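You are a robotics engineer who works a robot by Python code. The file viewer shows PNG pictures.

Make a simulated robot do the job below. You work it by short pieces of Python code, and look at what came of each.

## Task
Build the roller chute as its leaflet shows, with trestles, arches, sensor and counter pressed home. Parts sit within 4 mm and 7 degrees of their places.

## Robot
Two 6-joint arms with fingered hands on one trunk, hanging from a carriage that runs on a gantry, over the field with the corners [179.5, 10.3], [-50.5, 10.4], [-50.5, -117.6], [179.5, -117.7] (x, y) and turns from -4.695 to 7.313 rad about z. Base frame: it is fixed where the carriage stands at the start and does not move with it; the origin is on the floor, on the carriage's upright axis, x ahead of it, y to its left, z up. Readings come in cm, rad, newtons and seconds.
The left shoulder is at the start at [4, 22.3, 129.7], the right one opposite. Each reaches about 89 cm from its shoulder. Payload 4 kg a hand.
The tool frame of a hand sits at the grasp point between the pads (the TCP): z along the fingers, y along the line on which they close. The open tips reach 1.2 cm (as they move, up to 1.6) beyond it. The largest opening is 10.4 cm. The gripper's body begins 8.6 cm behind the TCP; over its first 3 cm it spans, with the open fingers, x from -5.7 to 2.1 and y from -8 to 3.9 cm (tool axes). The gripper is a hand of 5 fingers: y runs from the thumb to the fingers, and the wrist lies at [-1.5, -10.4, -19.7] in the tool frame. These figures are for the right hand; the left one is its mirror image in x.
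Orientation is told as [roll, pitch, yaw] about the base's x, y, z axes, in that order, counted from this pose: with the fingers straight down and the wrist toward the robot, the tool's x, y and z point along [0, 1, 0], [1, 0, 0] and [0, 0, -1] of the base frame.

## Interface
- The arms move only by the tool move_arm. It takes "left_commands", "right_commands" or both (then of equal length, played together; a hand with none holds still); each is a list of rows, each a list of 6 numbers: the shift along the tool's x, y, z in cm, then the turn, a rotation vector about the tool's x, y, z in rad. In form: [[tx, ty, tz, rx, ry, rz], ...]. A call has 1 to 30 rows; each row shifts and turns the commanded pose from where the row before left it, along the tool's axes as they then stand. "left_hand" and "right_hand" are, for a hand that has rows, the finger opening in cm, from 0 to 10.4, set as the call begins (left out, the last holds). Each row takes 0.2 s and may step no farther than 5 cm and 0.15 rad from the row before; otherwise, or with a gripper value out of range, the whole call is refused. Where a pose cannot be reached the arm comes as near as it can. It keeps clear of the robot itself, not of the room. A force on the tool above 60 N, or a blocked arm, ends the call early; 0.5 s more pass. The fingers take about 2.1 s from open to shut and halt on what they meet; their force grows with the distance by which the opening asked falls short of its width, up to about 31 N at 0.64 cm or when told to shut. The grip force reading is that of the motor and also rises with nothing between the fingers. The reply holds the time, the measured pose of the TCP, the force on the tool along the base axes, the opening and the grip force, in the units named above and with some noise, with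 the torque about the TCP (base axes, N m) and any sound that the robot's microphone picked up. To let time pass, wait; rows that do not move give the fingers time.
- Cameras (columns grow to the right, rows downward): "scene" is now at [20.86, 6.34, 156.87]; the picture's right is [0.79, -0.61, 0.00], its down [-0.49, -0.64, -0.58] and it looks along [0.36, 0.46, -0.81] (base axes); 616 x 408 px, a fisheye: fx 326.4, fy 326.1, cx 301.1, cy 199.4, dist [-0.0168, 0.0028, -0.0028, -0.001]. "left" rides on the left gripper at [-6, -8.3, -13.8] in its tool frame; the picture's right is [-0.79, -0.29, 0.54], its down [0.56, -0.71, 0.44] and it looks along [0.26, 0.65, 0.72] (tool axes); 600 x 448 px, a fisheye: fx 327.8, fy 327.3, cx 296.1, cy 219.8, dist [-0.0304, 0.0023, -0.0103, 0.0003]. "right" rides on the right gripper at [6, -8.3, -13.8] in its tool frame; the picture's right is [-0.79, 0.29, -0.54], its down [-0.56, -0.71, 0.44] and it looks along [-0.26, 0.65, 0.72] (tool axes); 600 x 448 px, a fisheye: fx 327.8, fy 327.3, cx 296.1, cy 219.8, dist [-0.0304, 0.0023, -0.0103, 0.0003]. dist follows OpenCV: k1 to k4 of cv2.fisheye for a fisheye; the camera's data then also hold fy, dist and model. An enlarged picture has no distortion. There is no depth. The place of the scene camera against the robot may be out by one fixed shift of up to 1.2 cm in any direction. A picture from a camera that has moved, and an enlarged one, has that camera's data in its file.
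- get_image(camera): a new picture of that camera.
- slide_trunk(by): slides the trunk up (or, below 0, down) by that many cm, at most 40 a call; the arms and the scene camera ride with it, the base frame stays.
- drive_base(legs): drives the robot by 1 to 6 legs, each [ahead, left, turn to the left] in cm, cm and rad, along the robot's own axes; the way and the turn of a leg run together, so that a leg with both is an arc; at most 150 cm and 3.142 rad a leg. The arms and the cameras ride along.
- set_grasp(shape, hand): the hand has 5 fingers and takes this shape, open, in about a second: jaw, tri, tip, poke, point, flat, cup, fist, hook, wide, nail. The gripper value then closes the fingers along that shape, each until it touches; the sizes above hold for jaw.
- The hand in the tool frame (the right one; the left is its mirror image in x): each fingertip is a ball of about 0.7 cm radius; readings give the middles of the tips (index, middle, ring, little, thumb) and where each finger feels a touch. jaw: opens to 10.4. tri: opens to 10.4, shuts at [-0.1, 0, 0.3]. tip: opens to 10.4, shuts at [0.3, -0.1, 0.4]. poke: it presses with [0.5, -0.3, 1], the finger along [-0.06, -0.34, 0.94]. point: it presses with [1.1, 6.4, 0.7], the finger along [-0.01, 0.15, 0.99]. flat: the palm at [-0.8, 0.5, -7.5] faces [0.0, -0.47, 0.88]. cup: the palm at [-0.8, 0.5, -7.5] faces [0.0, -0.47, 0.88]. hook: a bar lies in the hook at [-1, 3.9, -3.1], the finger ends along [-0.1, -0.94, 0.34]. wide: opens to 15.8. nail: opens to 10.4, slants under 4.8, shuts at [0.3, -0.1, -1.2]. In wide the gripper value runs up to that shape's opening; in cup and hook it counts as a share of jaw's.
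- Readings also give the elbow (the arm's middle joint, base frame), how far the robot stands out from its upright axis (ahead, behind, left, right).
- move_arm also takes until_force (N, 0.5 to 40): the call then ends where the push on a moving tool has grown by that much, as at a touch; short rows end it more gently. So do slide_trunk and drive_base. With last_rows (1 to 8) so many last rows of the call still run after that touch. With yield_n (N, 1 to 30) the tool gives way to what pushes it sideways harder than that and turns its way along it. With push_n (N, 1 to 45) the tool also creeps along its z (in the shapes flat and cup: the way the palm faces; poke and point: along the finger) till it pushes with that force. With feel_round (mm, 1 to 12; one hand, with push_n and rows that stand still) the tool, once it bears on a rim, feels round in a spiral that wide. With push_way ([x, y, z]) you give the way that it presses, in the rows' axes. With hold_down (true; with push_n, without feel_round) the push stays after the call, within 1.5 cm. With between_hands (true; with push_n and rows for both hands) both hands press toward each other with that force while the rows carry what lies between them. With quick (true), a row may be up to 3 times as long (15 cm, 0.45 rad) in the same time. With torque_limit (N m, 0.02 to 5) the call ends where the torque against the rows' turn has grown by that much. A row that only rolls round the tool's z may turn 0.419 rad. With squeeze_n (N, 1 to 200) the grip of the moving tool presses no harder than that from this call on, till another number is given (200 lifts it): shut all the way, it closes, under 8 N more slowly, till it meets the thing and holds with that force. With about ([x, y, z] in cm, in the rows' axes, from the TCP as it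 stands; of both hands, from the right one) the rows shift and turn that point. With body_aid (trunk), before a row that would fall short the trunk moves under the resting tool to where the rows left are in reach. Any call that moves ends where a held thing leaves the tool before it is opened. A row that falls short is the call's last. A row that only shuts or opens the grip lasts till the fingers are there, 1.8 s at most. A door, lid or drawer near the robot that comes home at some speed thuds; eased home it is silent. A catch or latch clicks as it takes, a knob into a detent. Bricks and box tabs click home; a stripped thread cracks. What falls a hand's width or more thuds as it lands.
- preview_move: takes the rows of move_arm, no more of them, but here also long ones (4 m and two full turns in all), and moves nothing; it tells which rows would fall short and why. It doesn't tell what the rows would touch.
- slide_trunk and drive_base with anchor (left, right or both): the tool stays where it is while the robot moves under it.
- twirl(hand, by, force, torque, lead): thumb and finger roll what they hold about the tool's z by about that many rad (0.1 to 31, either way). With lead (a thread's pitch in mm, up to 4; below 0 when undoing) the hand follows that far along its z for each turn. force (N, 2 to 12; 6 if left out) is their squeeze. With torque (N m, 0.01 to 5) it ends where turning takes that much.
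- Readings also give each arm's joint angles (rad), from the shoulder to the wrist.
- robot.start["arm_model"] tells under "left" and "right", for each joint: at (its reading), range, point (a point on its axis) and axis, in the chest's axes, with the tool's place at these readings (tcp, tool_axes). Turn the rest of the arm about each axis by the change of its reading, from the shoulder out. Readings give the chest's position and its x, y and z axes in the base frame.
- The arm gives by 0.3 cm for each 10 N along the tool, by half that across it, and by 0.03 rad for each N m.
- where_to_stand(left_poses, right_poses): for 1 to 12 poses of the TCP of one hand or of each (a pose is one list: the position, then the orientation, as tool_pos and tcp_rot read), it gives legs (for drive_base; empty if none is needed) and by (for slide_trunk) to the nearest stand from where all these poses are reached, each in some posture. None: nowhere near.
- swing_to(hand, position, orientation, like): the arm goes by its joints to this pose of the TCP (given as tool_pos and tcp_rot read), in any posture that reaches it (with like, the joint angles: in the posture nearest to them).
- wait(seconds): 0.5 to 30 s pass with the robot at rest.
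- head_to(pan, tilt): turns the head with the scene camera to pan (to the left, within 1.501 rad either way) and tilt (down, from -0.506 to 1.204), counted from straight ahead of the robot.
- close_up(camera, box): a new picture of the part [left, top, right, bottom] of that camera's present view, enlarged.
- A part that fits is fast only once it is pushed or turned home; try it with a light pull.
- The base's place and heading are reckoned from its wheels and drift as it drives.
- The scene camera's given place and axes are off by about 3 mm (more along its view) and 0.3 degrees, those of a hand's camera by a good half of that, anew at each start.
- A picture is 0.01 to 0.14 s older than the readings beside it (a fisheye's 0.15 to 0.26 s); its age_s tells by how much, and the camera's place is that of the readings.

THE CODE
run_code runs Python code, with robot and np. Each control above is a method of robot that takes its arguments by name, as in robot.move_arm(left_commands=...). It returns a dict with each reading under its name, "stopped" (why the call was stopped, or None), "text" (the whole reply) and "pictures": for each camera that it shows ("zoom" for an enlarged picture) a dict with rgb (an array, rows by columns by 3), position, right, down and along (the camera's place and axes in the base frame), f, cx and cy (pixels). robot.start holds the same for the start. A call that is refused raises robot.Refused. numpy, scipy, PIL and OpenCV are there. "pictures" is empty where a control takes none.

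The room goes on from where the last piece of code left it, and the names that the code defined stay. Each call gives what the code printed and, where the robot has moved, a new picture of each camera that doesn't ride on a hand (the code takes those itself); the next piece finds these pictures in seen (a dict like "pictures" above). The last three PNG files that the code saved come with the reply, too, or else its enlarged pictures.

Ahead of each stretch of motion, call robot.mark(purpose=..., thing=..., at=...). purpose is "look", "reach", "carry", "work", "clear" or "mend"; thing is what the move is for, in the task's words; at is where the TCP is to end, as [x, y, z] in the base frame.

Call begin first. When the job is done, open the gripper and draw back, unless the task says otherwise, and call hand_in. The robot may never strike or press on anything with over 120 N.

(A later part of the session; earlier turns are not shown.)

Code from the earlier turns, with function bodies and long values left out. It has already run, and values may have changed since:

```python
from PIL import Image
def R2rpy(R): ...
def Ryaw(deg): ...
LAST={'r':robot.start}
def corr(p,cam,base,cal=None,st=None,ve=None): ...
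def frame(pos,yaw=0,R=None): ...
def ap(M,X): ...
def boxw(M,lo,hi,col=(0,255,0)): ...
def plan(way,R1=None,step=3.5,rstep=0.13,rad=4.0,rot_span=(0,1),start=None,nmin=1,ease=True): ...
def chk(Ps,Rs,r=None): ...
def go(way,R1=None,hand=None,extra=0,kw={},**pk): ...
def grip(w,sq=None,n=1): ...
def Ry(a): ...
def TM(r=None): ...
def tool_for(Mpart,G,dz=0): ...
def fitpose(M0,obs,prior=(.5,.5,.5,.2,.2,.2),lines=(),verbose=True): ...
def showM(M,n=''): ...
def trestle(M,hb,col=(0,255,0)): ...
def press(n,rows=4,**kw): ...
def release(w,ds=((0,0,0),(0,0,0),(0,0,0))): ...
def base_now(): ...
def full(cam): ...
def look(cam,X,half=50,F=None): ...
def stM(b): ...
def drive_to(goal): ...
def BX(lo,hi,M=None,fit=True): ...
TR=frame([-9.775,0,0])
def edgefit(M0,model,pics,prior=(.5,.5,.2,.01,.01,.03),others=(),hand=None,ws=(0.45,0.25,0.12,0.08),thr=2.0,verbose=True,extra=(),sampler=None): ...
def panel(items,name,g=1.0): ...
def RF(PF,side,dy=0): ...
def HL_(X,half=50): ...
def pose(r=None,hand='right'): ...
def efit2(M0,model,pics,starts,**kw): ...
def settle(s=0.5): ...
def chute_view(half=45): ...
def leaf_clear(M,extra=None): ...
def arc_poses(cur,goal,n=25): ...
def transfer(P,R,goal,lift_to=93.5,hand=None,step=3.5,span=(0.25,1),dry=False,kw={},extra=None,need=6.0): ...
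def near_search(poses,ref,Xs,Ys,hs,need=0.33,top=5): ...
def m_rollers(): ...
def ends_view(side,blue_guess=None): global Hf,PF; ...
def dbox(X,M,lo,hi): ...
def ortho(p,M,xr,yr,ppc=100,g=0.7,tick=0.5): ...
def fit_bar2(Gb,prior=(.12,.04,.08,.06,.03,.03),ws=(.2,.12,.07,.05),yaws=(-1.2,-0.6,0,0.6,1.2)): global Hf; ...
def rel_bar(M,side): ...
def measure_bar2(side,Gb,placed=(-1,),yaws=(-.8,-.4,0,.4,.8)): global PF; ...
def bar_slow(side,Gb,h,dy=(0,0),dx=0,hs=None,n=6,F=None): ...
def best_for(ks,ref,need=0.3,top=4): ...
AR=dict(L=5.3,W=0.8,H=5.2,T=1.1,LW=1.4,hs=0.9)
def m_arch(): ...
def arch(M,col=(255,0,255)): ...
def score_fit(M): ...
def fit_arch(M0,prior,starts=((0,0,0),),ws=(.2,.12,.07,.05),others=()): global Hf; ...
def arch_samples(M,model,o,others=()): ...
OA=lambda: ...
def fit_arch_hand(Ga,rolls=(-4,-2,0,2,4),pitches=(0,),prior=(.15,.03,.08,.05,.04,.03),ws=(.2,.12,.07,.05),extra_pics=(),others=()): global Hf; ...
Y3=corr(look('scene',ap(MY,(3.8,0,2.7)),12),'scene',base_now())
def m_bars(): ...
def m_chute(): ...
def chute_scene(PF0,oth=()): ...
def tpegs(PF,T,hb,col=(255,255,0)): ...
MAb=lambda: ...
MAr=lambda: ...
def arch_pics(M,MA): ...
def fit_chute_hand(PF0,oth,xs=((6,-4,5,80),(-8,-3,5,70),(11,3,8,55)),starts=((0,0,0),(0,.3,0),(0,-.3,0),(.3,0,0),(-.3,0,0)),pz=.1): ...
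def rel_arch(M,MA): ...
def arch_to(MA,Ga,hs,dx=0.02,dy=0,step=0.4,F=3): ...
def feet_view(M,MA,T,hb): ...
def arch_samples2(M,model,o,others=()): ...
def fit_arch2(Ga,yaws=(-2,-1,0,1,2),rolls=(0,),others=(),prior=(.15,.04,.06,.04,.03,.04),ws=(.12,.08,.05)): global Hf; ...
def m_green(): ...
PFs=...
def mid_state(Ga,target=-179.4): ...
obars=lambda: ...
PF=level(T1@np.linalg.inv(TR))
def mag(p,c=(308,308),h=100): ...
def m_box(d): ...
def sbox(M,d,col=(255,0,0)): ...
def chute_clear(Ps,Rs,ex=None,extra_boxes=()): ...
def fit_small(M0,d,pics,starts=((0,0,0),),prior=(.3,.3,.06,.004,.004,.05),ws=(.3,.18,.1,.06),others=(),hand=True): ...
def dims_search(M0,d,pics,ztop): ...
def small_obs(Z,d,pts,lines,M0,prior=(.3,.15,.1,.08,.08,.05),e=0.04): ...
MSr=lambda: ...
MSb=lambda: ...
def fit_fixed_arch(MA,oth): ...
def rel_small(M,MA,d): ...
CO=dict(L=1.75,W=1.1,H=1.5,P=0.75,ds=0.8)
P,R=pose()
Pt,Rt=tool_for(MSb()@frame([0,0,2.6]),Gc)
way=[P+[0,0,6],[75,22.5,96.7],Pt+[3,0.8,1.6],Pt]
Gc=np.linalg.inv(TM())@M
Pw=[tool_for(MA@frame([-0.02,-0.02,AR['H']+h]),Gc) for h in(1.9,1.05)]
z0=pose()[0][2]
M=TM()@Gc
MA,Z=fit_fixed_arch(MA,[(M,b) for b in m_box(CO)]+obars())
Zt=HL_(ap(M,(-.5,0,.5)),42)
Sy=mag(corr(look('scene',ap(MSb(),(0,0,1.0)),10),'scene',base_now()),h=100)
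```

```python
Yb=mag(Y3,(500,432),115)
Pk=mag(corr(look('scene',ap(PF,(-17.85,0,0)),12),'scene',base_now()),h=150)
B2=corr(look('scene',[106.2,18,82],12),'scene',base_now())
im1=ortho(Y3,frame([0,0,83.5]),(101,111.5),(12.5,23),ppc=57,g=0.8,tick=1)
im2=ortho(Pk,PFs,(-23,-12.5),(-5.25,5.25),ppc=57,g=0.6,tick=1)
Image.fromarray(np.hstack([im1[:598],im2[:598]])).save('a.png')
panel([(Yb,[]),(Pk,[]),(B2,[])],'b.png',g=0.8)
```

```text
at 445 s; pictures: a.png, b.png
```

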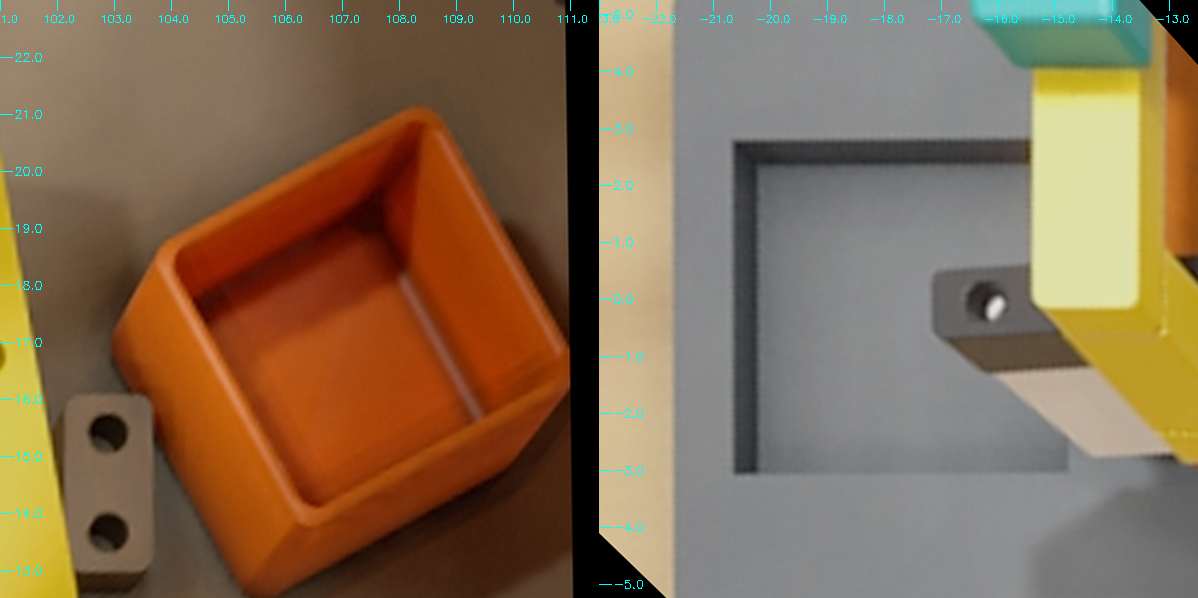

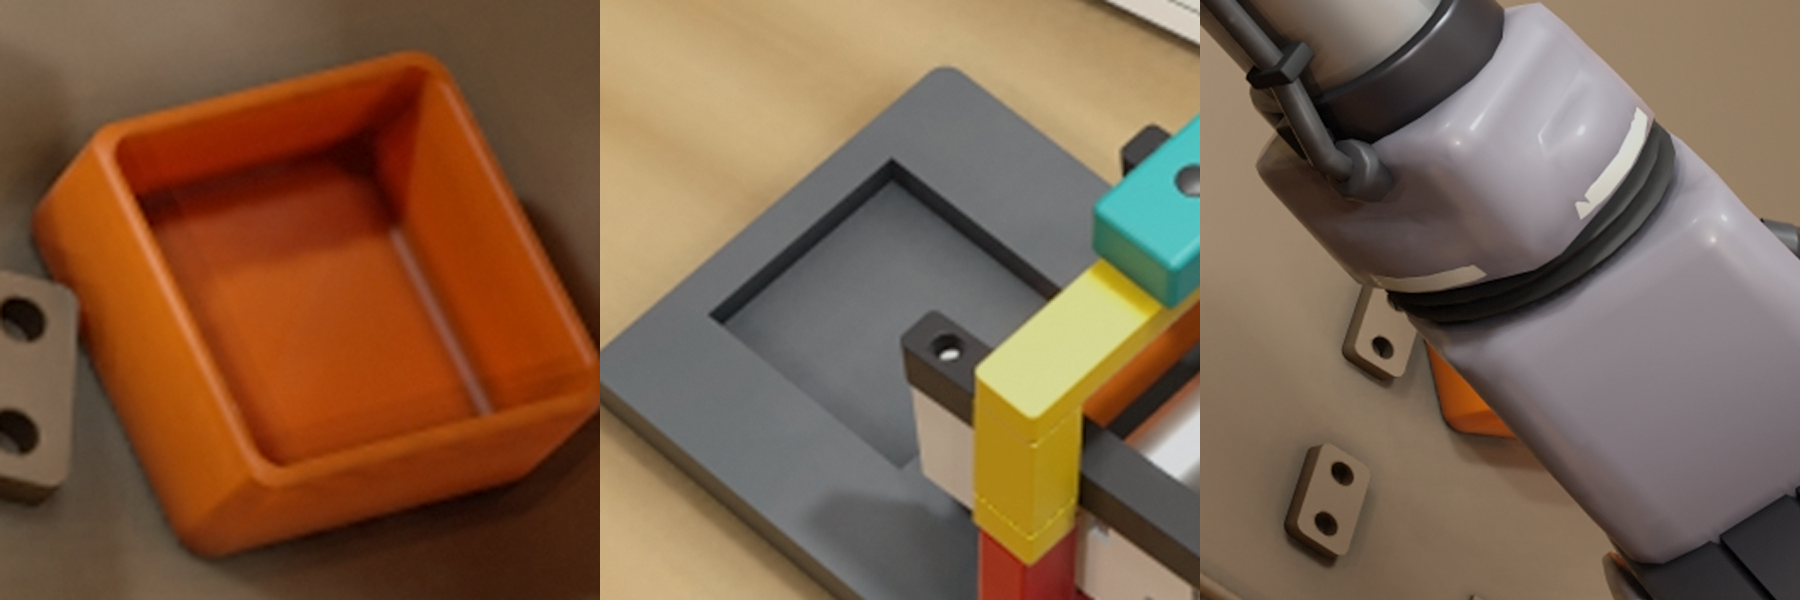

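```python
BN=dict(L=2.78,H=3.1)
def m_bin(): return [BX((-BN['L'],-BN['L'],0),(BN['L'],BN['L'],BN['H']))]
def binw(M,col=(0,255,255)): return boxw(M,(-BN['L'],-BN['L'],0),(BN['L'],BN['L'],BN['H']),col)
MBN=edgefit(frame([107.4,17.55,80.38],np.radians(28.5)),m_bin(),[Y3],prior=(.3,.3,.02,.002,.002,.05),ws=(.3,.15,.08));showM(MBN)
panel([(Yb,binw(MBN))],'a.png',g=0.8)
LEAN=Ry(-12);pk=ap(PF,(-17.8,0,2.0));Rp=Ryaw(118.5)@LEAN;Rq=Ryaw(81.2)@LEAN;print('wrist at place, plate axes',PF[:3,:3].T@Rq@[-5.8,0,-9])
pick=[([107.4,17.55,83.1],Rp),([107.4,17.55,90],Rp),([103,12,94],Ryaw(105)@LEAN)]
near_search(pick,base_now(),np.arange(80,116,4),np.arange(-54,-27,4),np.arange(1.9,2.8,0.1),need=0.38)
place=[(pk,Rq),(pk+[0,0,8],Rq),(pk+[2,-10,9],Rq),([50,5,92],Ryaw(90)@LEAN)]
near_search(place,[92,-42,2.35],np.arange(50,92,4),np.arange(-58,-27,4),np.arange(1.9,2.9,0.1),need=0.38)
```

```text
edgefit n 97 med 0.022 inl 0.75 shift [ 0.02 -0.09  0.  ] deg [-0.03  0.01  0.75]
 [107.46  17.48  80.38] rpy [-0.03  0.01 29.25]
wrist at place, plate axes [ 3.8   0.01 10.01]
best margin 0.61
[104.  -46.    2.6 139.7] [0.53 0.4  0.42] 21
[100.  -46.    2.5 139.7] [0.5  0.45 0.43] 21
[ 96.  -46.    2.4 139.7] [0.47 0.51 0.44] 21
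[ 88.  -42.    2.2 139.7] [0.46 0.58 0.4 ] 21
[ 96.  -42.    2.3 139.7] [0.55 0.6  0.41] 22
best margin 0.43
[ 50.  -46.    2.5 139.7] [0.43 0.57 0.43 0.46] 47
[ 54.  -46.    2.6 139.7] [0.41 0.53 0.38 0.45] 47
[ 50.  -50.    2.6 139.7] [0.37 0.58 0.39 0.46] 52
[ 54.  -42.    2.6 139.7] [0.55 0.47 0.37 0.42] 47
[ 50.  -46.    2.6 139.7] [0.55 0.5  0.36 0.4 ] 51
at 445 s; pictures: a.png
```

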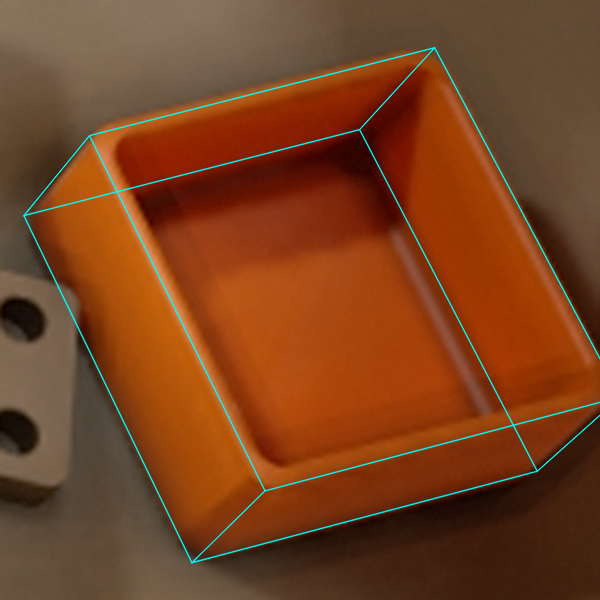

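```python
place=[(pk,Rq),(pk+[0,0,8],Rq),(pk+[-1,0,17],Rq)]
near_search(place,[96,-42,2.3],np.arange(46,84,4),np.arange(-54,-27,3),np.arange(1.9,2.9,0.1),need=0.33,top=6)
near_search(place,[96,-42,2.3],np.arange(46,84,4),np.arange(-54,-27,3),np.arange(1.9,2.9,0.1),need=0.42,top=3)
SBN=[96,-42,2.3]
P,R=pose();Pl=P+[1.5,0,4.2];Rl=Ryaw(150)@Ry(-6)
cur=base_now();Mc=np.linalg.inv(stM(cur))@frame(Pl,R=Rl)
sw=[B_@Mc for B_ in arc_poses(cur,SBN)];print([m[:3,3].round(1).tolist() for m in sw[::4]],min(leaf_clear(m) for m in sw))
rows,Ps,Rs=plan([P+[0,0,3],Pl],Rl,step=1.8,rot_span=(0.45,1),rad=1);print(len(rows),chk(Ps,Rs))
```

```text
best margin 0.37
[ 58.  -39.    2.5 139.7] [0.36 0.35 0.33] 45
[ 50.  -42.    2.4 139.7] [0.4  0.4  0.37] 50
[ 46.  -45.    2.3 139.7] [0.34 0.4  0.38] 50
[ 50.  -48.    2.5 139.7] [0.33 0.6  0.38] 53
[ 46.  -42.    2.4 139.7] [0.46 0.46 0.34] 54
[ 46.  -45.    2.4 139.7] [0.48 0.51 0.37] 54
best margin 0.37
[ 50.  -42.    2.4 139.7] [0.4  0.4  0.37] 50
[ 46.  -45.    2.4 139.7] [0.48 0.51 0.37] 54
[ 46.  -54.    2.7 139.7] [0.42 0.61 0.37] 65
[[64.8, 17.3, 99.9], [69.8, 18.2, 99.9], [74.7, 18.7, 99.9], [79.7, 19.0, 99.9], [84.7, 18.9, 99.9], [89.7, 18.5, 99.9], [94.6, 17.8, 99.9]] 17.573724851336888
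8 {'margin': np.float64(0.44), 'err': np.float64(0.0), 'dq': np.float64(0.14), 'q': array([-0.05,  0.45,  0.  ,  2.08,  0.23, -1.37,  0.23])}
at 445 s; pictures: none, as the robot has not moved
```

```python
robot.mark(purpose='clear',thing='purple counter',at=Pl.tolist())
r=release(3.2)
r=go([P+[0,0,3],Pl],Rl,hand=7.6,step=1.8,rot_span=(0.45,1),rad=1)
robot.mark(purpose='reach',thing='orange bin',at=[107.4,17.55,83.1])
r=drive_to(SBN);settle();print(pose(),LAST['r']['right_fingertips'])
B2=corr(look('scene',[107.4,17.5,82],14),'scene',base_now())
MBN=edgefit(MBN,m_bin(),[B2],prior=(.4,.4,.02,.002,.002,.05),ws=(.4,.25,.12,.08));showM(MBN)
Hf=corr(full('right'),'right',base_now());Zb=HL_(ap(MBN,(0,0,2)),50)
panel([(B2,binw(MBN)),(Zb,binw(MBN)),chute_view(55)],'a.png',g=0.8)
```

```text
t 446.9 pos [63.51 17.29 95.61] rpy [ -0.29  -2.92 172.  ] F [-0.1, 0.2, 0.6] T [-0.02, -0.01, 0.03] w 3.05 grip 0.0 stop None
   | right_mean force: [0.04, 0.23, 1.0]
   | right joints allow a turn about the tool's z of: [2.443, -1.571]
t 448.7 pos [ 64.97  17.19 100.02] rpy [ -6.02  -0.11 150.06] F [-0.5, 0.2, 0.4] T [-0.03, -0.01, 0.01] w 7.92 grip 0.1 stop None
   | right joints allow a turn about the tool's z of: [1.745, -1.745]
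t 450.4 pos [94.71 17.47 99.72] rpy [ -6.02   0.   128.4 ] F [-0.3, -0.3, -0.6] T [0.01, 0.03, 0.0] w 7.92 grip 0.0 stop None
base [95.84, -42.36, 2.301] [95.82, -42.41, 139.79]
(array([94.68, 17.4 , 99.85]), array([[-0.78, -0.62,  0.08],
       [-0.62,  0.78,  0.07],
       [-0.11,  0.  , -0.99]])) [[1.02, 4.54, 0.42], [-0.95, 4.46, 0.43], [-2.59, -0.7, -5.62], [-4.24, -0.82, -6.21], [-0.04, -4.62, 0.34]]
edgefit n 55 med 0.016 inl 0.84 shift [-0.03 -0.06 -0.  ] deg [ 0.01  0.   -1.58]
 [107.46  17.41  80.38] rpy [-0.02  0.01 27.67]
at 451 s; pictures: scene, a.png
```

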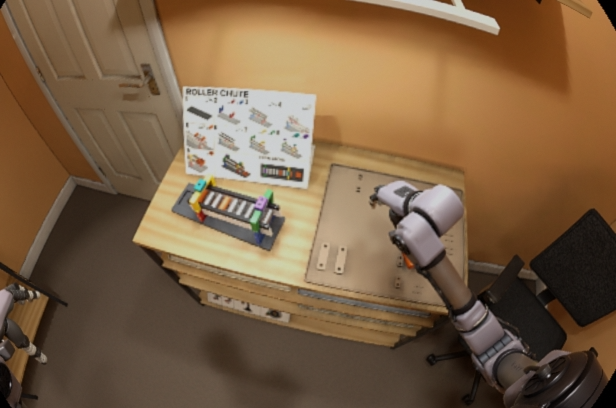

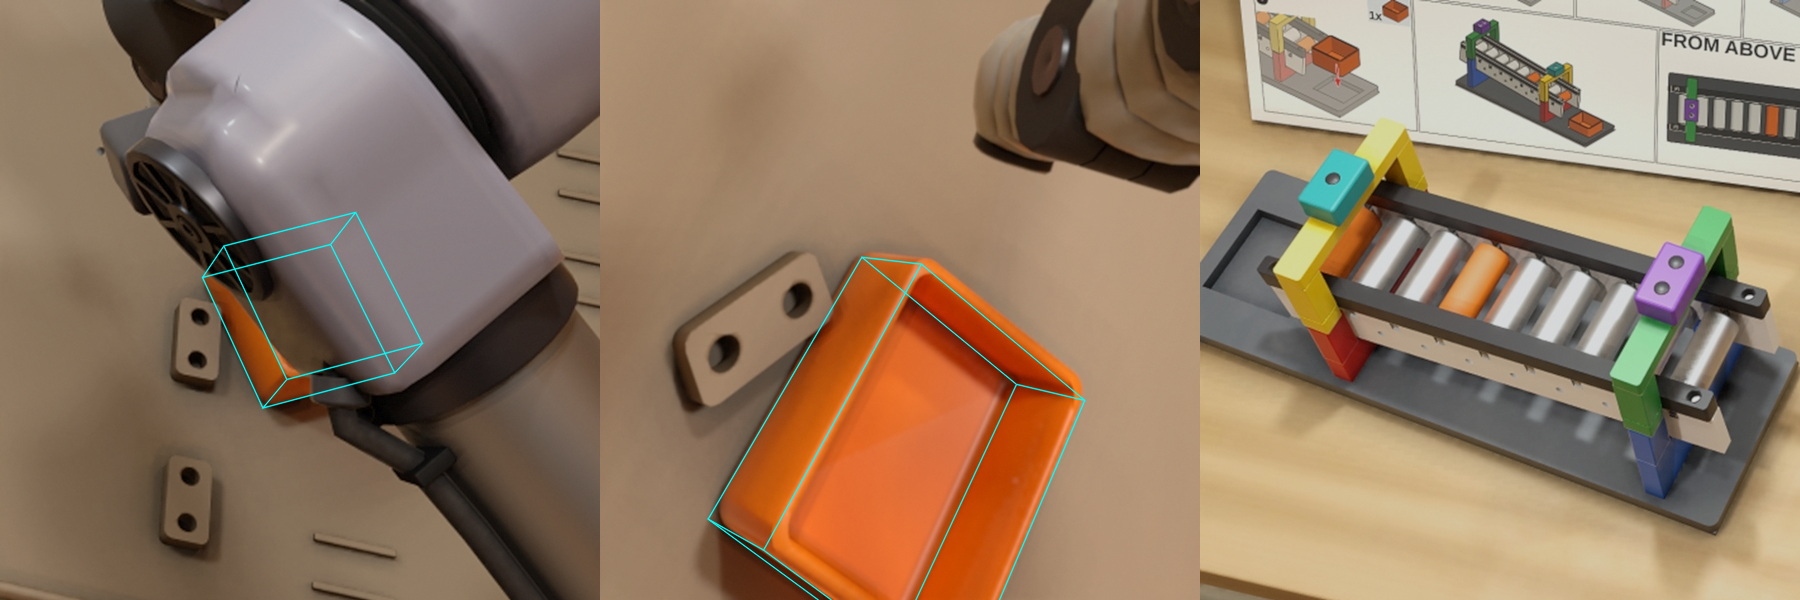

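```python
Zb=HL_(ap(MBN,(0,0,2)),60)
MBN=efit2(MBN,m_bin(),[Zb],((0,0,0),(0,.3,0),(.3,0,0)),hand=Hf,prior=(.4,.4,.05,.002,.002,.05),ws=(.35,.2,.1,.06));showM(MBN)
yw=np.degrees(np.arctan2(MBN[1,0],MBN[0,0]));Rp=Ryaw(yw+90)@LEAN
c=MBN[:3,3]
r=go([[c[0]-1.5,c[1],89.5],[c[0],c[1],85.8]],Rp,step=3.0,rot_span=(0,0.8),rad=3);settle()
Hf=corr(full('right'),'right',base_now());Zb=HL_(ap(MBN,(0,0,2)),75)
MBN=efit2(MBN,m_bin(),[Zb],((0,0,0),(0,.2,0),(.2,0,0),(0,-.2,0),(-.2,0,0)),hand=Hf,prior=(.4,.4,.05,.002,.002,.05),ws=(.3,.2,.1,.06));showM(MBN)
print(pose()[0],ap(np.linalg.inv(MBN)@TM(),np.array(LAST['r']['right_fingertips'])))
panel([(Zb,binw(MBN)),(Zb,[])],'a.png',g=0.8)
```

```text
efit2 inliers 64 shift [-0.05  0.06 -0.03]
 [107.39  17.44  80.36] rpy [ 0.02  0.01 27.46]
t 453.6 pos [107.23  17.78  85.76] rpy [-11.97  -0.11 117.63] F [-0.2, 0.1, 0.4] T [0.01, -0.04, 0.01] w 7.92 grip 0.0 stop None
   | right joints allow a turn about the tool's z of: [2.443, -2.443]
efit2 inliers 56 shift [ 0.16 -0.02  0.03]
 [107.55  17.49  80.38] rpy [ 0.03  0.02 27.75]
[107.41  17.42  85.83] [[-1.05  4.54  4.83]
 [ 0.88  4.46  5.23]
 [ 1.19 -0.71 11.49]
 [ 2.68 -0.84 12.41]
 [-0.08 -4.62  5.12]]
at 454 s; pictures: scene, a.png
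```

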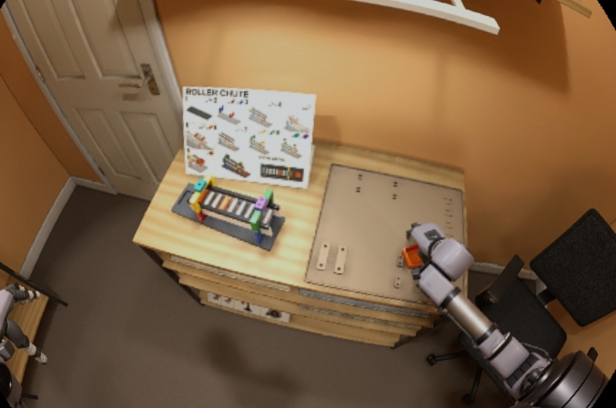

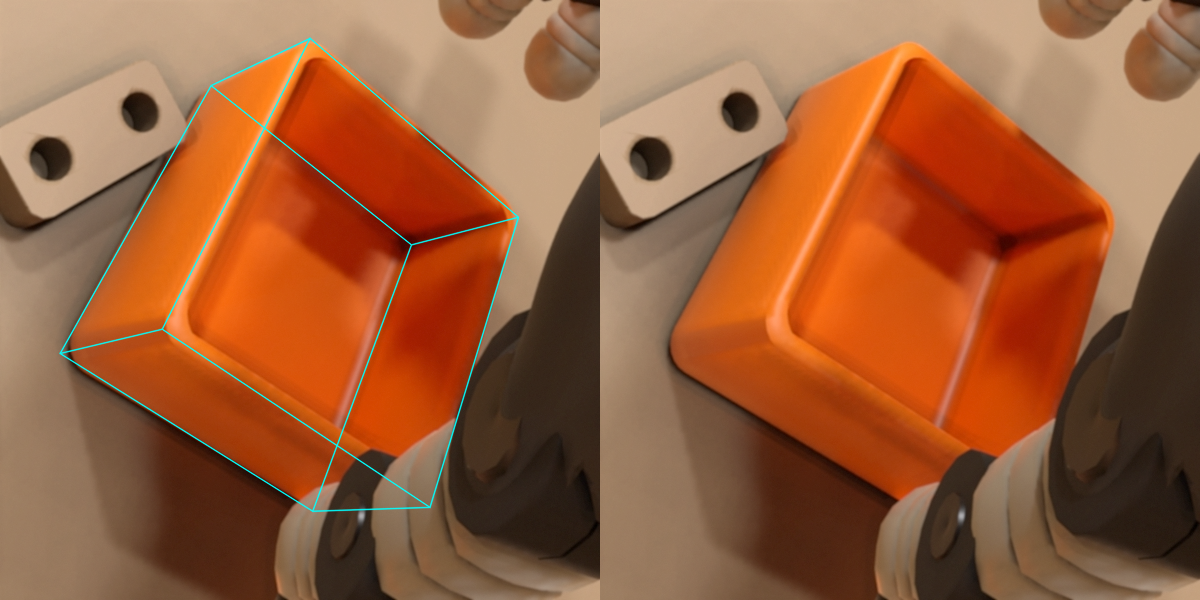

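```python
Rp=Ryaw(117.7)@LEAN;c=MBN[:3,3]+Ryaw(117.7)@np.array([0.05,0.03,0])
r=go([[c[0],c[1],83.0]],Rp,step=1.0,ease=False,extra=1,kw=dict(until_force=4))
r=grip(0,sq=12);settle()
Gn=np.linalg.inv(TM())@MBN;showM(Gn,'expected in tool')
SPB=[58,-39,2.5]
ex=ap(Gn,[(s*2.8,t*2.8,0) for s in(1,-1) for t in(1,-1)])
MK=lambda:PF@frame([-17.8,0,-0.7])
Pq,Rq=tool_for(MK(),Gn);print(Pq,np.degrees(R2rpy(Rq)))
Phi=np.array([Pq[0]-1,Pq[1],101.0])
transfer(Phi,Rq,SPB,lift_to=90,step=3.0,span=(0.2,1),extra=ex,dry=True)
cur=base_now();Mc=np.linalg.inv(stM(SPB))@frame(Phi,R=Rq);sw=[B_@Mc for B_ in arc_poses(cur,SPB)]
EB=[(MSb(),(-1.8,-1.1,0),(1.8,1.1,1.7)),(MSr(),(-1.8,-1.1,0),(1.8,1.1,1.7))]
print([m[:3,3].round(1).tolist() for m in sw[::4]],np.array(chute_clear([m[:3,3] for m in sw],[m[:3,:3] for m in sw],np.vstack([ex,ap(Gn,[(0,0,0),(2.8,0,0),(-2.8,0,0),(0,2.8,0),(0,-2.8,0)])]),EB)))
```

```text
t 455.7 pos [107.57  17.6   82.98] rpy [-11.97  -0.11 117.63] F [0.0, 0.3, -0.2] T [0.01, -0.03, 0.03] w 7.92 grip 0.0 stop None
   | right joints allow a turn about the tool's z of: [2.793, -2.967]
t 457.4 pos [107.55  17.61  82.99] rpy [-11.97  -0.11 117.63] F [-0.4, -0.3, 0.5] T [0.01, 0.02, 0.0] w 5.53 grip 10.0 stop None
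   | right_mean force: [-0.02, 0.08, -0.13]
   | right_touch: [[0.8, 2.08, 0.4], -, -, -, [-0.07, -3.61, 0.28]]
   | right joints allow a turn about the tool's z of: [2.793, -2.967]
tips [[0.83, 2.63, 0.4], [-0.99, 2.93, 0.43], [-2.59, -0.7, -5.62], [-4.24, -0.82, -6.21], [0.0, -4.37, 0.25]]
expected in tool [ 0.45 -0.26  2.47] rpy [179.97 -11.94 179.84]
[36.23 21.62 83.29] [-11.94  -0.06  80.96]
12 {'margin': np.float64(0.33), 'err': np.float64(0.0), 'dq': np.float64(0.15), 'q': array([ 0.48, -0.07,  0.  ,  1.38, -0.72, -1.68,  0.89])} every row is in reach to [ 85.52  21.55 101.  ] [-11.94  -0.06  69.56] held back 0 clear 21.2
[[85.5, 21.6, 101.0], [77.2, 22.3, 101.0], [68.8, 22.7, 101.0], [60.4, 22.8, 101.0], [52.0, 22.7, 101.0], [43.6, 22.3, 101.0], [35.2, 21.6, 101.0]] [16.3 14.4 12.7 11.1  9.2  7.3  5.5  4.   3.1  2.9  2.7  2.5  2.5  3.4  5.1  6.1  5.6  4.7  4.6  4.6  4.6  4.6  4.7  5.5  6.8]
at 458 s; pictures: scene
```

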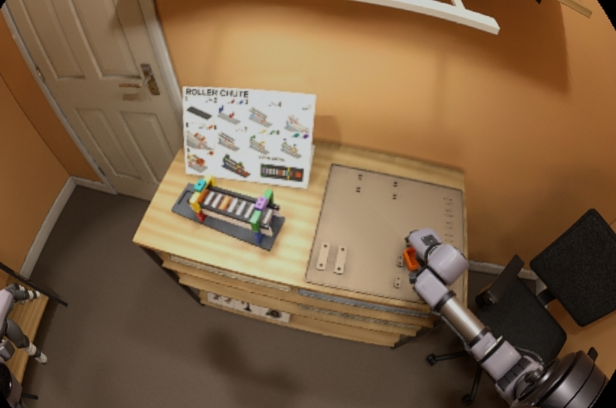

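```python
r=LAST['r'];print(r['right_width'],r['right_finger_force'],r['right_fingertips'],r['right_touch'],r['right_mean force'])
Hf=corr(full('right'),'right',base_now());M=TM()@Gn;Zb=HL_(ap(M,(0,0,2)),85)
M=efit2(M,m_bin(),[Zb],((0,0,0),(0,-.3,0),(0,-.6,0)),hand=Hf,prior=(.3,.5,.05,.03,.03,.08),ws=(.3,.2,.1,.06));showM(M);showM(np.linalg.inv(TM())@M)
panel([(Zb,binw(M)),(Zb,[])],'a.png',g=0.8)
```

```text
5.07 12.4 [[0.79, 2.85, 0.37], [-0.94, 2.73, 0.36], [-2.6, -0.71, -6.03], [-4.21, -0.92, -6.61], [-0.05, -3.82, 0.38]] [[0.75, 2.29, 0.45], [-0.98, 2.29, 0.35], None, None, [-0.07, -3.38, 0.31]] [0.4, 0.07, 0.09]
efit2 inliers 48 shift [-0.13 -0.37 -0.03]
 [107.61  17.11  80.35] rpy [ 0.35  0.25 25.46]
 [ 0.58 -0.63  2.48] rpy [ 179.81  -12.15 -177.82]
at 458 s; pictures: a.png
```

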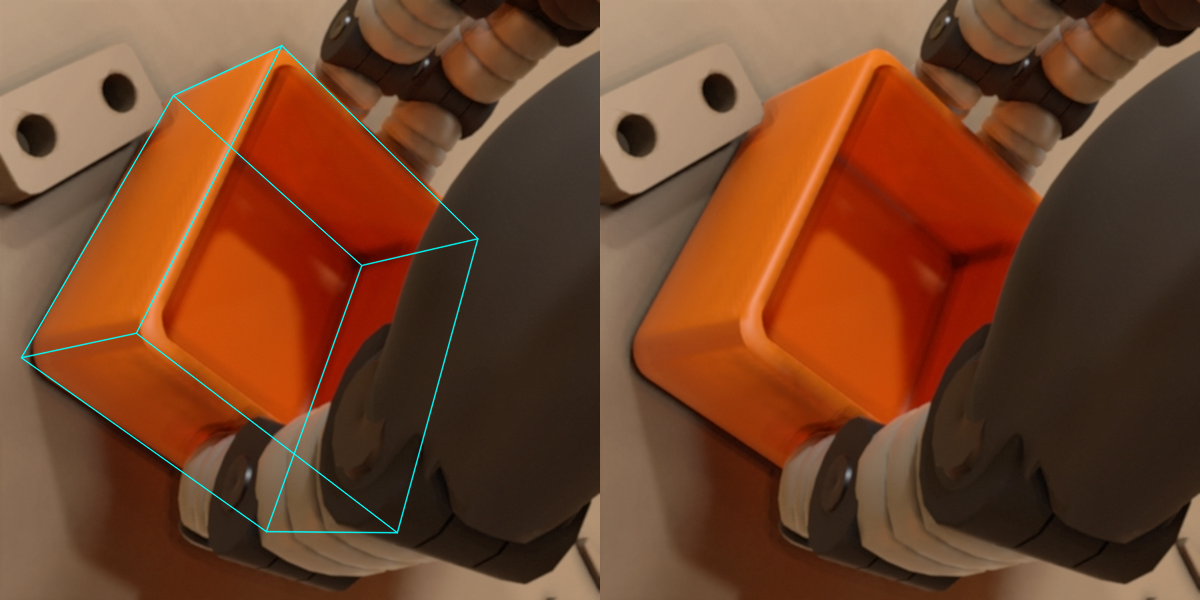

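```python
Gn=np.linalg.inv(TM())@M;Pq,Rq=tool_for(MK(),Gn)
robot.mark(purpose='carry',thing='orange bin',at=Pq.round(1).tolist())
Phi=np.array([Pq[0]-0.8,Pq[1],101.5])
r=transfer(Phi,Rq,SPB,lift_to=90,step=3.0,span=(0.2,1),extra=ex);settle()
print(pose())
Hf=corr(full('right'),'right',base_now());M=TM()@Gn;Zb=HL_(ap(M,(0,0,2)),85)
M=efit2(M,m_bin(),[Zb],((0,0,0),(0,-.2,0),(0,.2,0)),hand=Hf,prior=(.2,.2,.05,.04,.06,.06),ws=(.3,.2,.1,.06));Gn=np.linalg.inv(TM())@M;showM(M);showM(Gn,'bin in tool')
def pocket(PF,col=(0,255,0)): return boxw(PF@frame([-17.8,0,0]),(-2.925,-2.925,-.7),(2.925,2.925,0),col)
Zp=HL_(ap(PF,(-16,0,1)),70);Sp=corr(look('scene',ap(PF,(-15,0,4)),25),'scene',base_now())
panel([(Zb,binw(M)),(Zp,pocket(PF)+trestle(PF@TR,2.05)),(Sp,pocket(PF)+trestle(PF@TR,2.05))],'a.png',g=0.8)
```

```text
12 {'margin': np.float64(0.33), 'err': np.float64(0.0), 'dq': np.float64(0.15), 'q': array([ 0.48, -0.05,  0.  ,  1.41, -0.7 , -1.67,  0.84])} every row is in reach to [ 85.94  21.84 101.5 ] [-12.15   0.26  71.85] held back 0 clear 21.3
t 460.9 pos [ 86.01  21.78 101.64] rpy [-12.49   0.11  71.96] F [0.1, -1.1, -0.8] T [0.0, 0.0, 0.02] w 4.88 grip 12.0 stop None
   | right_touch: [[0.81, 2.26, 0.39], [-1.02, 2.22, 0.35], -, -, [-0.1, -3.52, 0.26]]
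   | right joints allow a turn about the tool's z of: [0.873, -2.443]
t 463.5 pos [ 35.53  21.84 101.38] rpy [-12.32   0.11  83.48] F [0.1, -0.9, -1.4] T [-0.04, 0.02, 0.0] w 4.88 grip 12.4 stop None
   | right_touch: [[0.87, 2.17, 0.4], [-0.98, 2.19, 0.42], -, -, [-0.17, -3.46, 0.27]]
base [57.81, -38.85, 2.5] [57.91, -39.05, 139.78]
(array([ 35.31,  21.7 , 101.45]), array([[-0.97,  0.11,  0.21],
       [ 0.11,  0.99, -0.03],
       [-0.21, -0.  , -0.98]]))
efit2 inliers 54 shift [-0.01 -0.15 -0.02]
 [35.18 20.94 98.89] rpy [-2.21  1.71 -8.36]
bin in tool [ 0.6  -0.77  2.49] rpy [ 177.47  -14.11 -178.04]
at 464 s; pictures: scene, a.png
```

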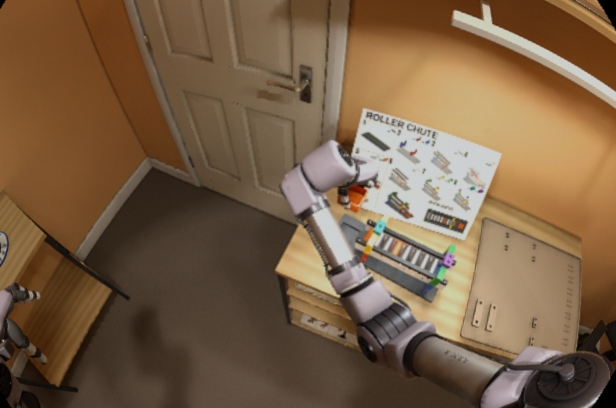

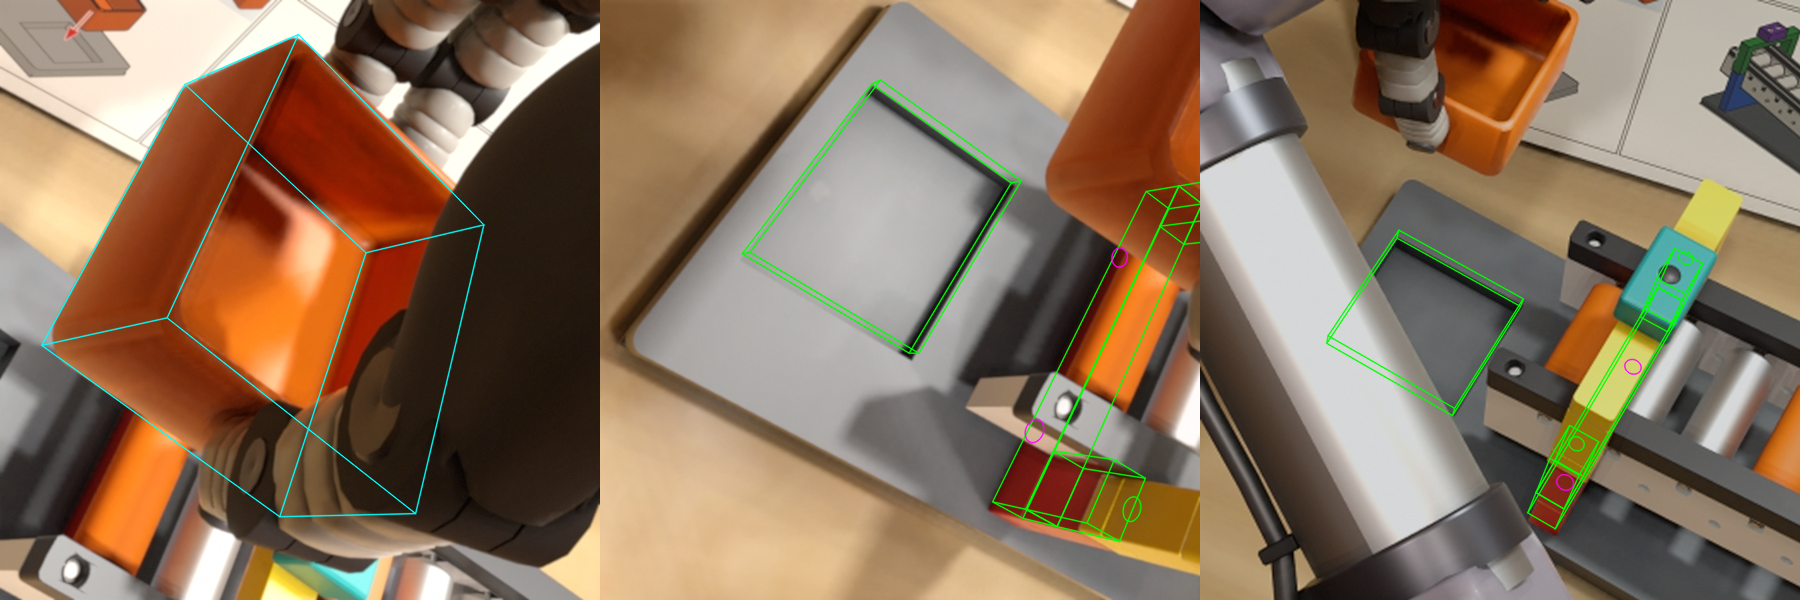

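```python
K0=PF@frame([-17.8,0,0]);h=2.925
K=fitpose(K0,[(Zp,(-h,h,0),(272,86)),(Zp,(h,h,0),(414,183)),(Zp,(h,-h,0),(311,359))],prior=(.4,.4,.05,.002,.002,.02));showM(K)
PF=K@frame([17.8,0,0])
Pq,Rq=tool_for(K@frame([0,0,1.5]),Gn);print(Pq,np.degrees(R2rpy(Rq)))
way=[Pq+[-0.6,0,5],Pq]
rows,Ps,Rs=plan(way,Rq,step=2.5,rot_span=(0,0.6),rad=2);print(chk(Ps,Rs))
HB=np.array([(-5.8,y,z) for y in(-3,-1,1,3) for z in(-4.1,-6,-9,-13)]+[(-4.7,-1,-4.1)]);exb=ap(Gn,[(2.8,t*2.8,z) for t in(1,0,-1) for z in(0,3.1)])
Pe,_=tool_for(K@frame([0,0,-.7]),Gn)
for p,R in list(zip(Ps,Rs))+[(Pe,Rq)]:
    X=ap(frame(p,R=R),np.vstack([HB,exb]));print(p,[round(dbox(X,*b),1) for b in[(RF(PF,0),(-13.7,-3.8,0),(13.7,3.8,4.7)),(MAr(),(-5.3,-.8,-5.3),(5.3,.8,5.4)),(MSr(),(-1.8,-1.1,0),(1.8,1.1,1.7))]],round(leaf_clear(frame(p,R=R)),1))
```

```text
shift [-0.1  -0.25 -0.01] rot deg [0.   0.   0.44] res [-0.5 -1.3  0.2  1.1  0.5  0.1]
 [36.12 21.12 81.47] rpy [ 0.    0.   -8.44]
[36.17 21.8  85.56] [-14.18  -2.05  83.46]
{'margin': np.float64(0.34), 'err': np.float64(0.0), 'dq': np.float64(0.07), 'q': array([ 0.41, -0.05,  0.  ,  0.97, -0.78, -1.29,  1.17])}
[ 35.34  21.71 100.25] [np.float64(9.4), np.float64(7.5), np.float64(6.2)] 13.9
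[35.4  21.74 97.83] [np.float64(7.1), np.float64(6.0), np.float64(5.1)] 12.7
[35.45 21.76 95.42] [np.float64(4.8), np.float64(5.2), np.float64(4.9)] 11.6
[35.51 21.78 93.01] [np.float64(2.6), np.float64(5.1), np.float64(4.8)] 10.4
[35.61 21.8  90.6 ] [np.float64(1.5), np.float64(4.8), np.float64(3.5)] 9.2
[35.85 21.8  88.2 ] [np.float64(1.3), np.float64(3.1), np.float64(2.6)] 8.1
[36.06 21.8  86.4 ] [np.float64(1.1), np.float64(2.7), np.float64(2.5)] 7.2
[36.17 21.8  85.56] [np.float64(1.1), np.float64(2.6), np.float64(2.7)] 6.8
[36.17 21.8  83.36] [np.float64(0.2), np.float64(2.6), np.float64(3.2)] 5.7
at 464 s; pictures: none, as the robot has not moved
```

```python
Pq,Rq=tool_for(K@frame([0,0,0.9]),Gn)
r=go([Pq+[-0.6,0,5],Pq],Rq,step=2.5,rot_span=(0,0.6),rad=2);settle()
Hf=corr(full('right'),'right',base_now());M=TM()@Gn;Zb=HL_(ap(M,(0,0,1)),90)
M=efit2(M,m_bin(),[Zb],((0,0,0),(0,-.2,0),(0,.2,0)),hand=Hf,prior=(.2,.2,.05,.04,.06,.06),ws=(.25,.15,.1,.06));Gn=np.linalg.inv(TM())@M;showM(Gn,'bin in tool');showM(np.linalg.inv(K)@M,'bin vs pocket')
Sp=corr(look('scene',ap(PF,(-15,0,4)),14),'scene',base_now());Zq=HL_(ap(K,(-2,-1,0)),60)
panel([(Zb,binw(M)+pocket(PF)),(Zq,[]),(Sp,[])],'a.png',g=0.75)
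```

```text
t 466.9 pos [36.43 21.89 84.94] rpy [-14.15  -2.01  83.37] F [-0.5, -0.2, -0.6] T [-0.02, 0.0, 0.0] w 5.02 grip 12.0 stop None
   | right_touch: [[0.86, 2.25, 0.46], [-0.96, 2.3, 0.42], -, -, [-0.03, -3.44, 0.31]]
   | right joints allow a turn about the tool's z of: [0.698, -2.269]
efit2 inliers 55 shift [-0.07  0.   -0.01]
bin in tool [ 0.66 -0.77  2.49] rpy [ 177.04  -14.63 -177.69]
bin vs pocket [0.14 0.01 0.89] rpy [-0.34  0.71 -0.37]
at 467 s; pictures: scene, a.png
```

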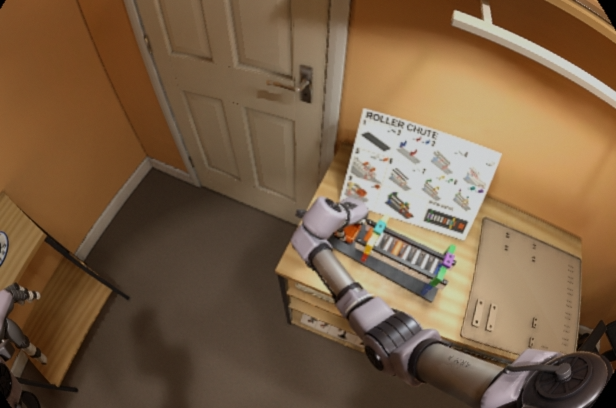

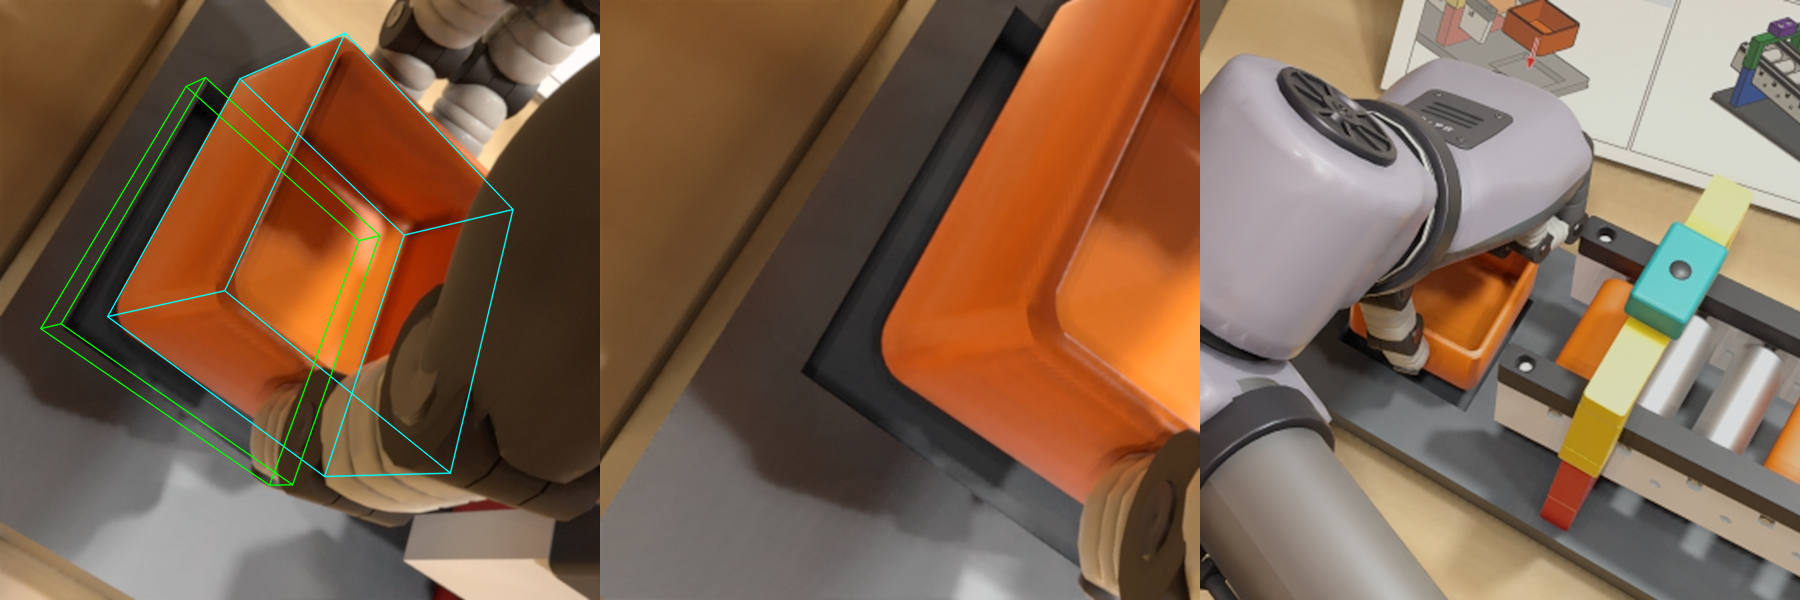

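```python
K=fitpose(K,[(Zq,(-h,-h,0),(202,371)),(Zq,(-h,h,0),(416,7))],prior=(.4,.4,.02,.002,.002,.02),lines=[(Zq,(-h,-h,0),(h,-h,0),(470,563))]);showM(K);PF=K@frame([17.8,0,0])
showM(np.linalg.inv(K)@M,'bin vs pocket')
Pw=[tool_for(K@frame([0,0,z]),Gn) for z in(0.4,-0.85)]
r=go([p for p,_ in Pw],Pw[0][1],step=0.25,rad=0.1,rot_span=(0,0.3),ease=False,extra=1,kw=dict(until_force=3.5));settle()
print(LAST['r']['right_mean force'],pose()[0])
Hf=corr(full('right'),'right',base_now());M=TM()@Gn;Zb=HL_(ap(M,(0,0,1)),90);showM(np.linalg.inv(K)@M,'bin vs pocket')
Sp=corr(look('scene',ap(PF,(-15,0,4)),14),'scene',base_now());Zq=HL_(ap(K,(-2,-1,0)),60)
panel([(Zb,binw(M)+pocket(PF)),(Zq,[]),(Sp,[])],'a.png',g=0.75)
```

```text
shift [ 0.11 -0.07 -0.  ] rot deg [-0.02  0.02 -0.53] res [-1.   0.4  0.7  0.2 -0.6]
 [36.22 21.04 81.47] rpy [-0.02  0.02 -8.97]
bin vs pocket [0.03 0.08 0.89] rpy [-0.32  0.69  0.16]
t 469.1 pos [36.41 21.82 83.36] rpy [-14.78  -2.52  83.42] F [-0.9, -0.9, -0.2] T [-0.02, 0.01, 0.0] w 4.8 grip 12.2 stop None
   | right_touch: [[0.77, 2.21, 0.38], [-1.03, 2.2, 0.42], -, -, [0.01, -3.43, 0.34]]
   | right joints allow a turn about the tool's z of: [0.524, -2.269]
[0.05, 0.03, -0.14] [36.31 21.76 83.32]
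bin vs pocket [ 0.01  0.07 -0.76] rpy [ 0.1  -0.06  0.14]
at 470 s; pictures: scene, a.png
```

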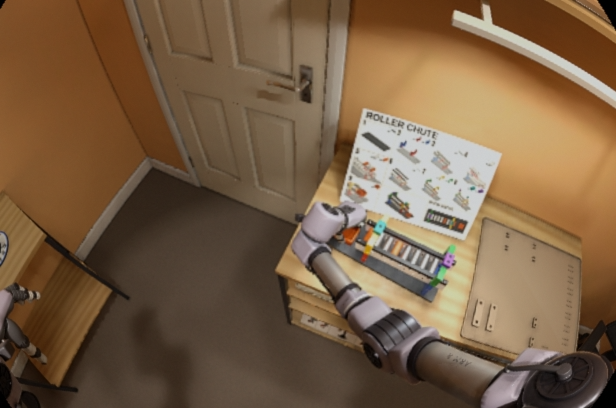

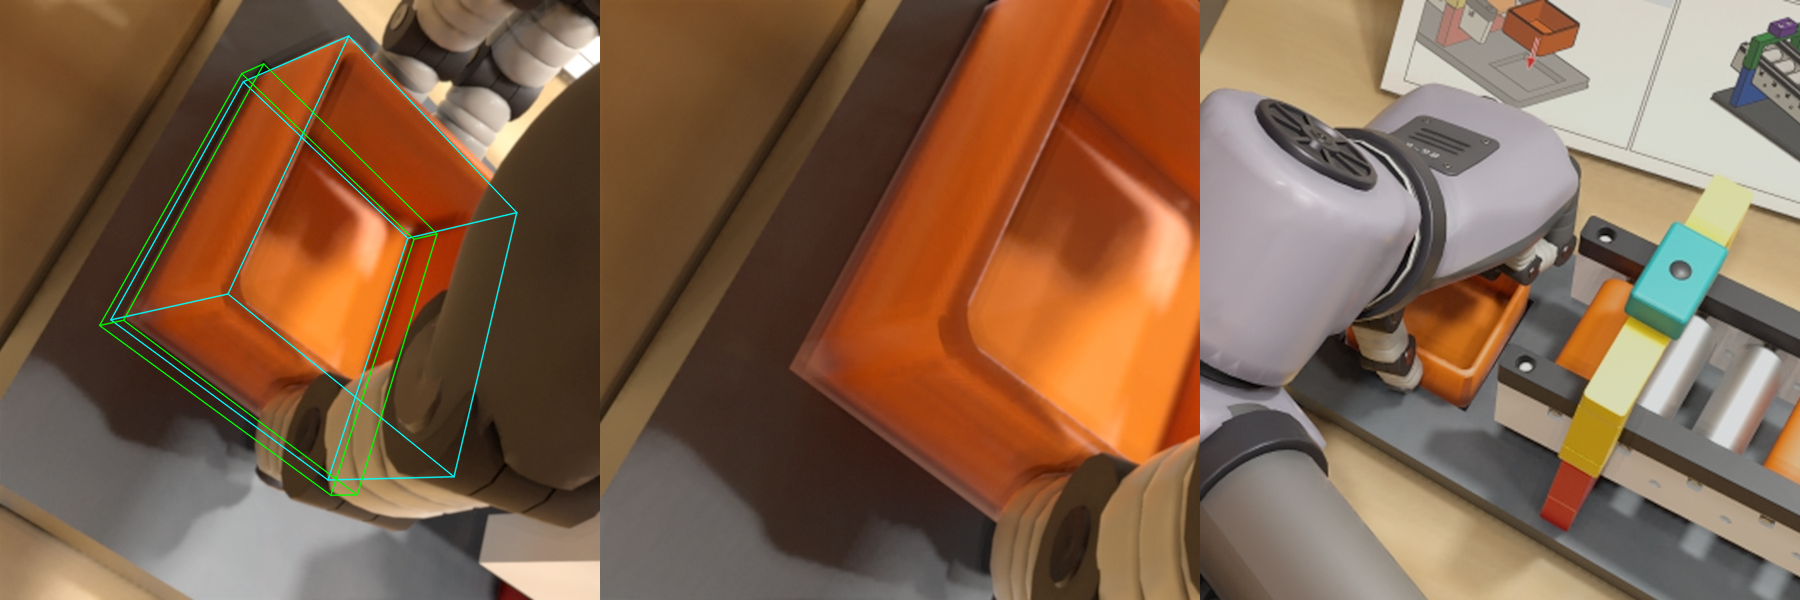

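```python
r=press(3,rows=4);settle();print(pose()[0],LAST['r']['right_mean force'])
assert LAST['r']['right_mean force'][2]>0.8
P,R=pose();Pc=np.array([33,-2,101.0]);Rc=Ryaw(100)
way=[P+[-0.4,0,6.5],P+[-2,-5,14],Pc]
rows,Ps,Rs=plan(way,Rc,step=3.0,rot_span=(0.4,1),rad=3);print(len(rows),chk(Ps,Rs),np.array(chute_clear(Ps,Rs)),min(leaf_clear(frame(p,R=R_)) for p,R_ in zip(Ps,Rs)))
print(robot.preview_move(right_commands=rows)['text'].split('\n')[0])
```

```text
t 470.7 pos [36.47 21.91 83.14] rpy [-14.84  -2.29  83.31] F [0.2, -1.0, 3.3] T [-0.12, 0.01, -0.03] w 4.8 grip 12.5 stop None
   | right_mean force: [0.07, -0.05, 1.48]
   | right_touch: [[0.8, 2.31, 0.38], [-0.94, 2.37, 0.37], -, -, [-0.04, -3.35, 0.28]]
   | right joints allow a turn about the tool's z of: [0.524, -2.269]
[36.27 21.65 83.13] [0.49, -0.93, 2.62]
13 {'margin': np.float64(0.0), 'err': np.float64(23.29), 'dq': np.float64(0.12), 'q': array([-0.04, -0.4 ,  0.  ,  1.99, -1.21, -1.19,  0.44])} [ 0.   0.   1.4  2.   4.1  5.9  6.4  7.   8.5 10.5 12.7 14.3 15.1] 6.490248755487668
right hand would fall short: row 7, 8, 9, 10, 11, 12, 13 (row 7: the arm would meet the robot's body; short by 2.9 cm and 0.052 rad; no clear posture reaches the last pose from here; it does with the tool turned by [-0.262, -0.052, 0.0] rad about the base axes; with body_aid the robot looks for a place from which the rows are in reach)
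at 471 s; pictures: scene
```

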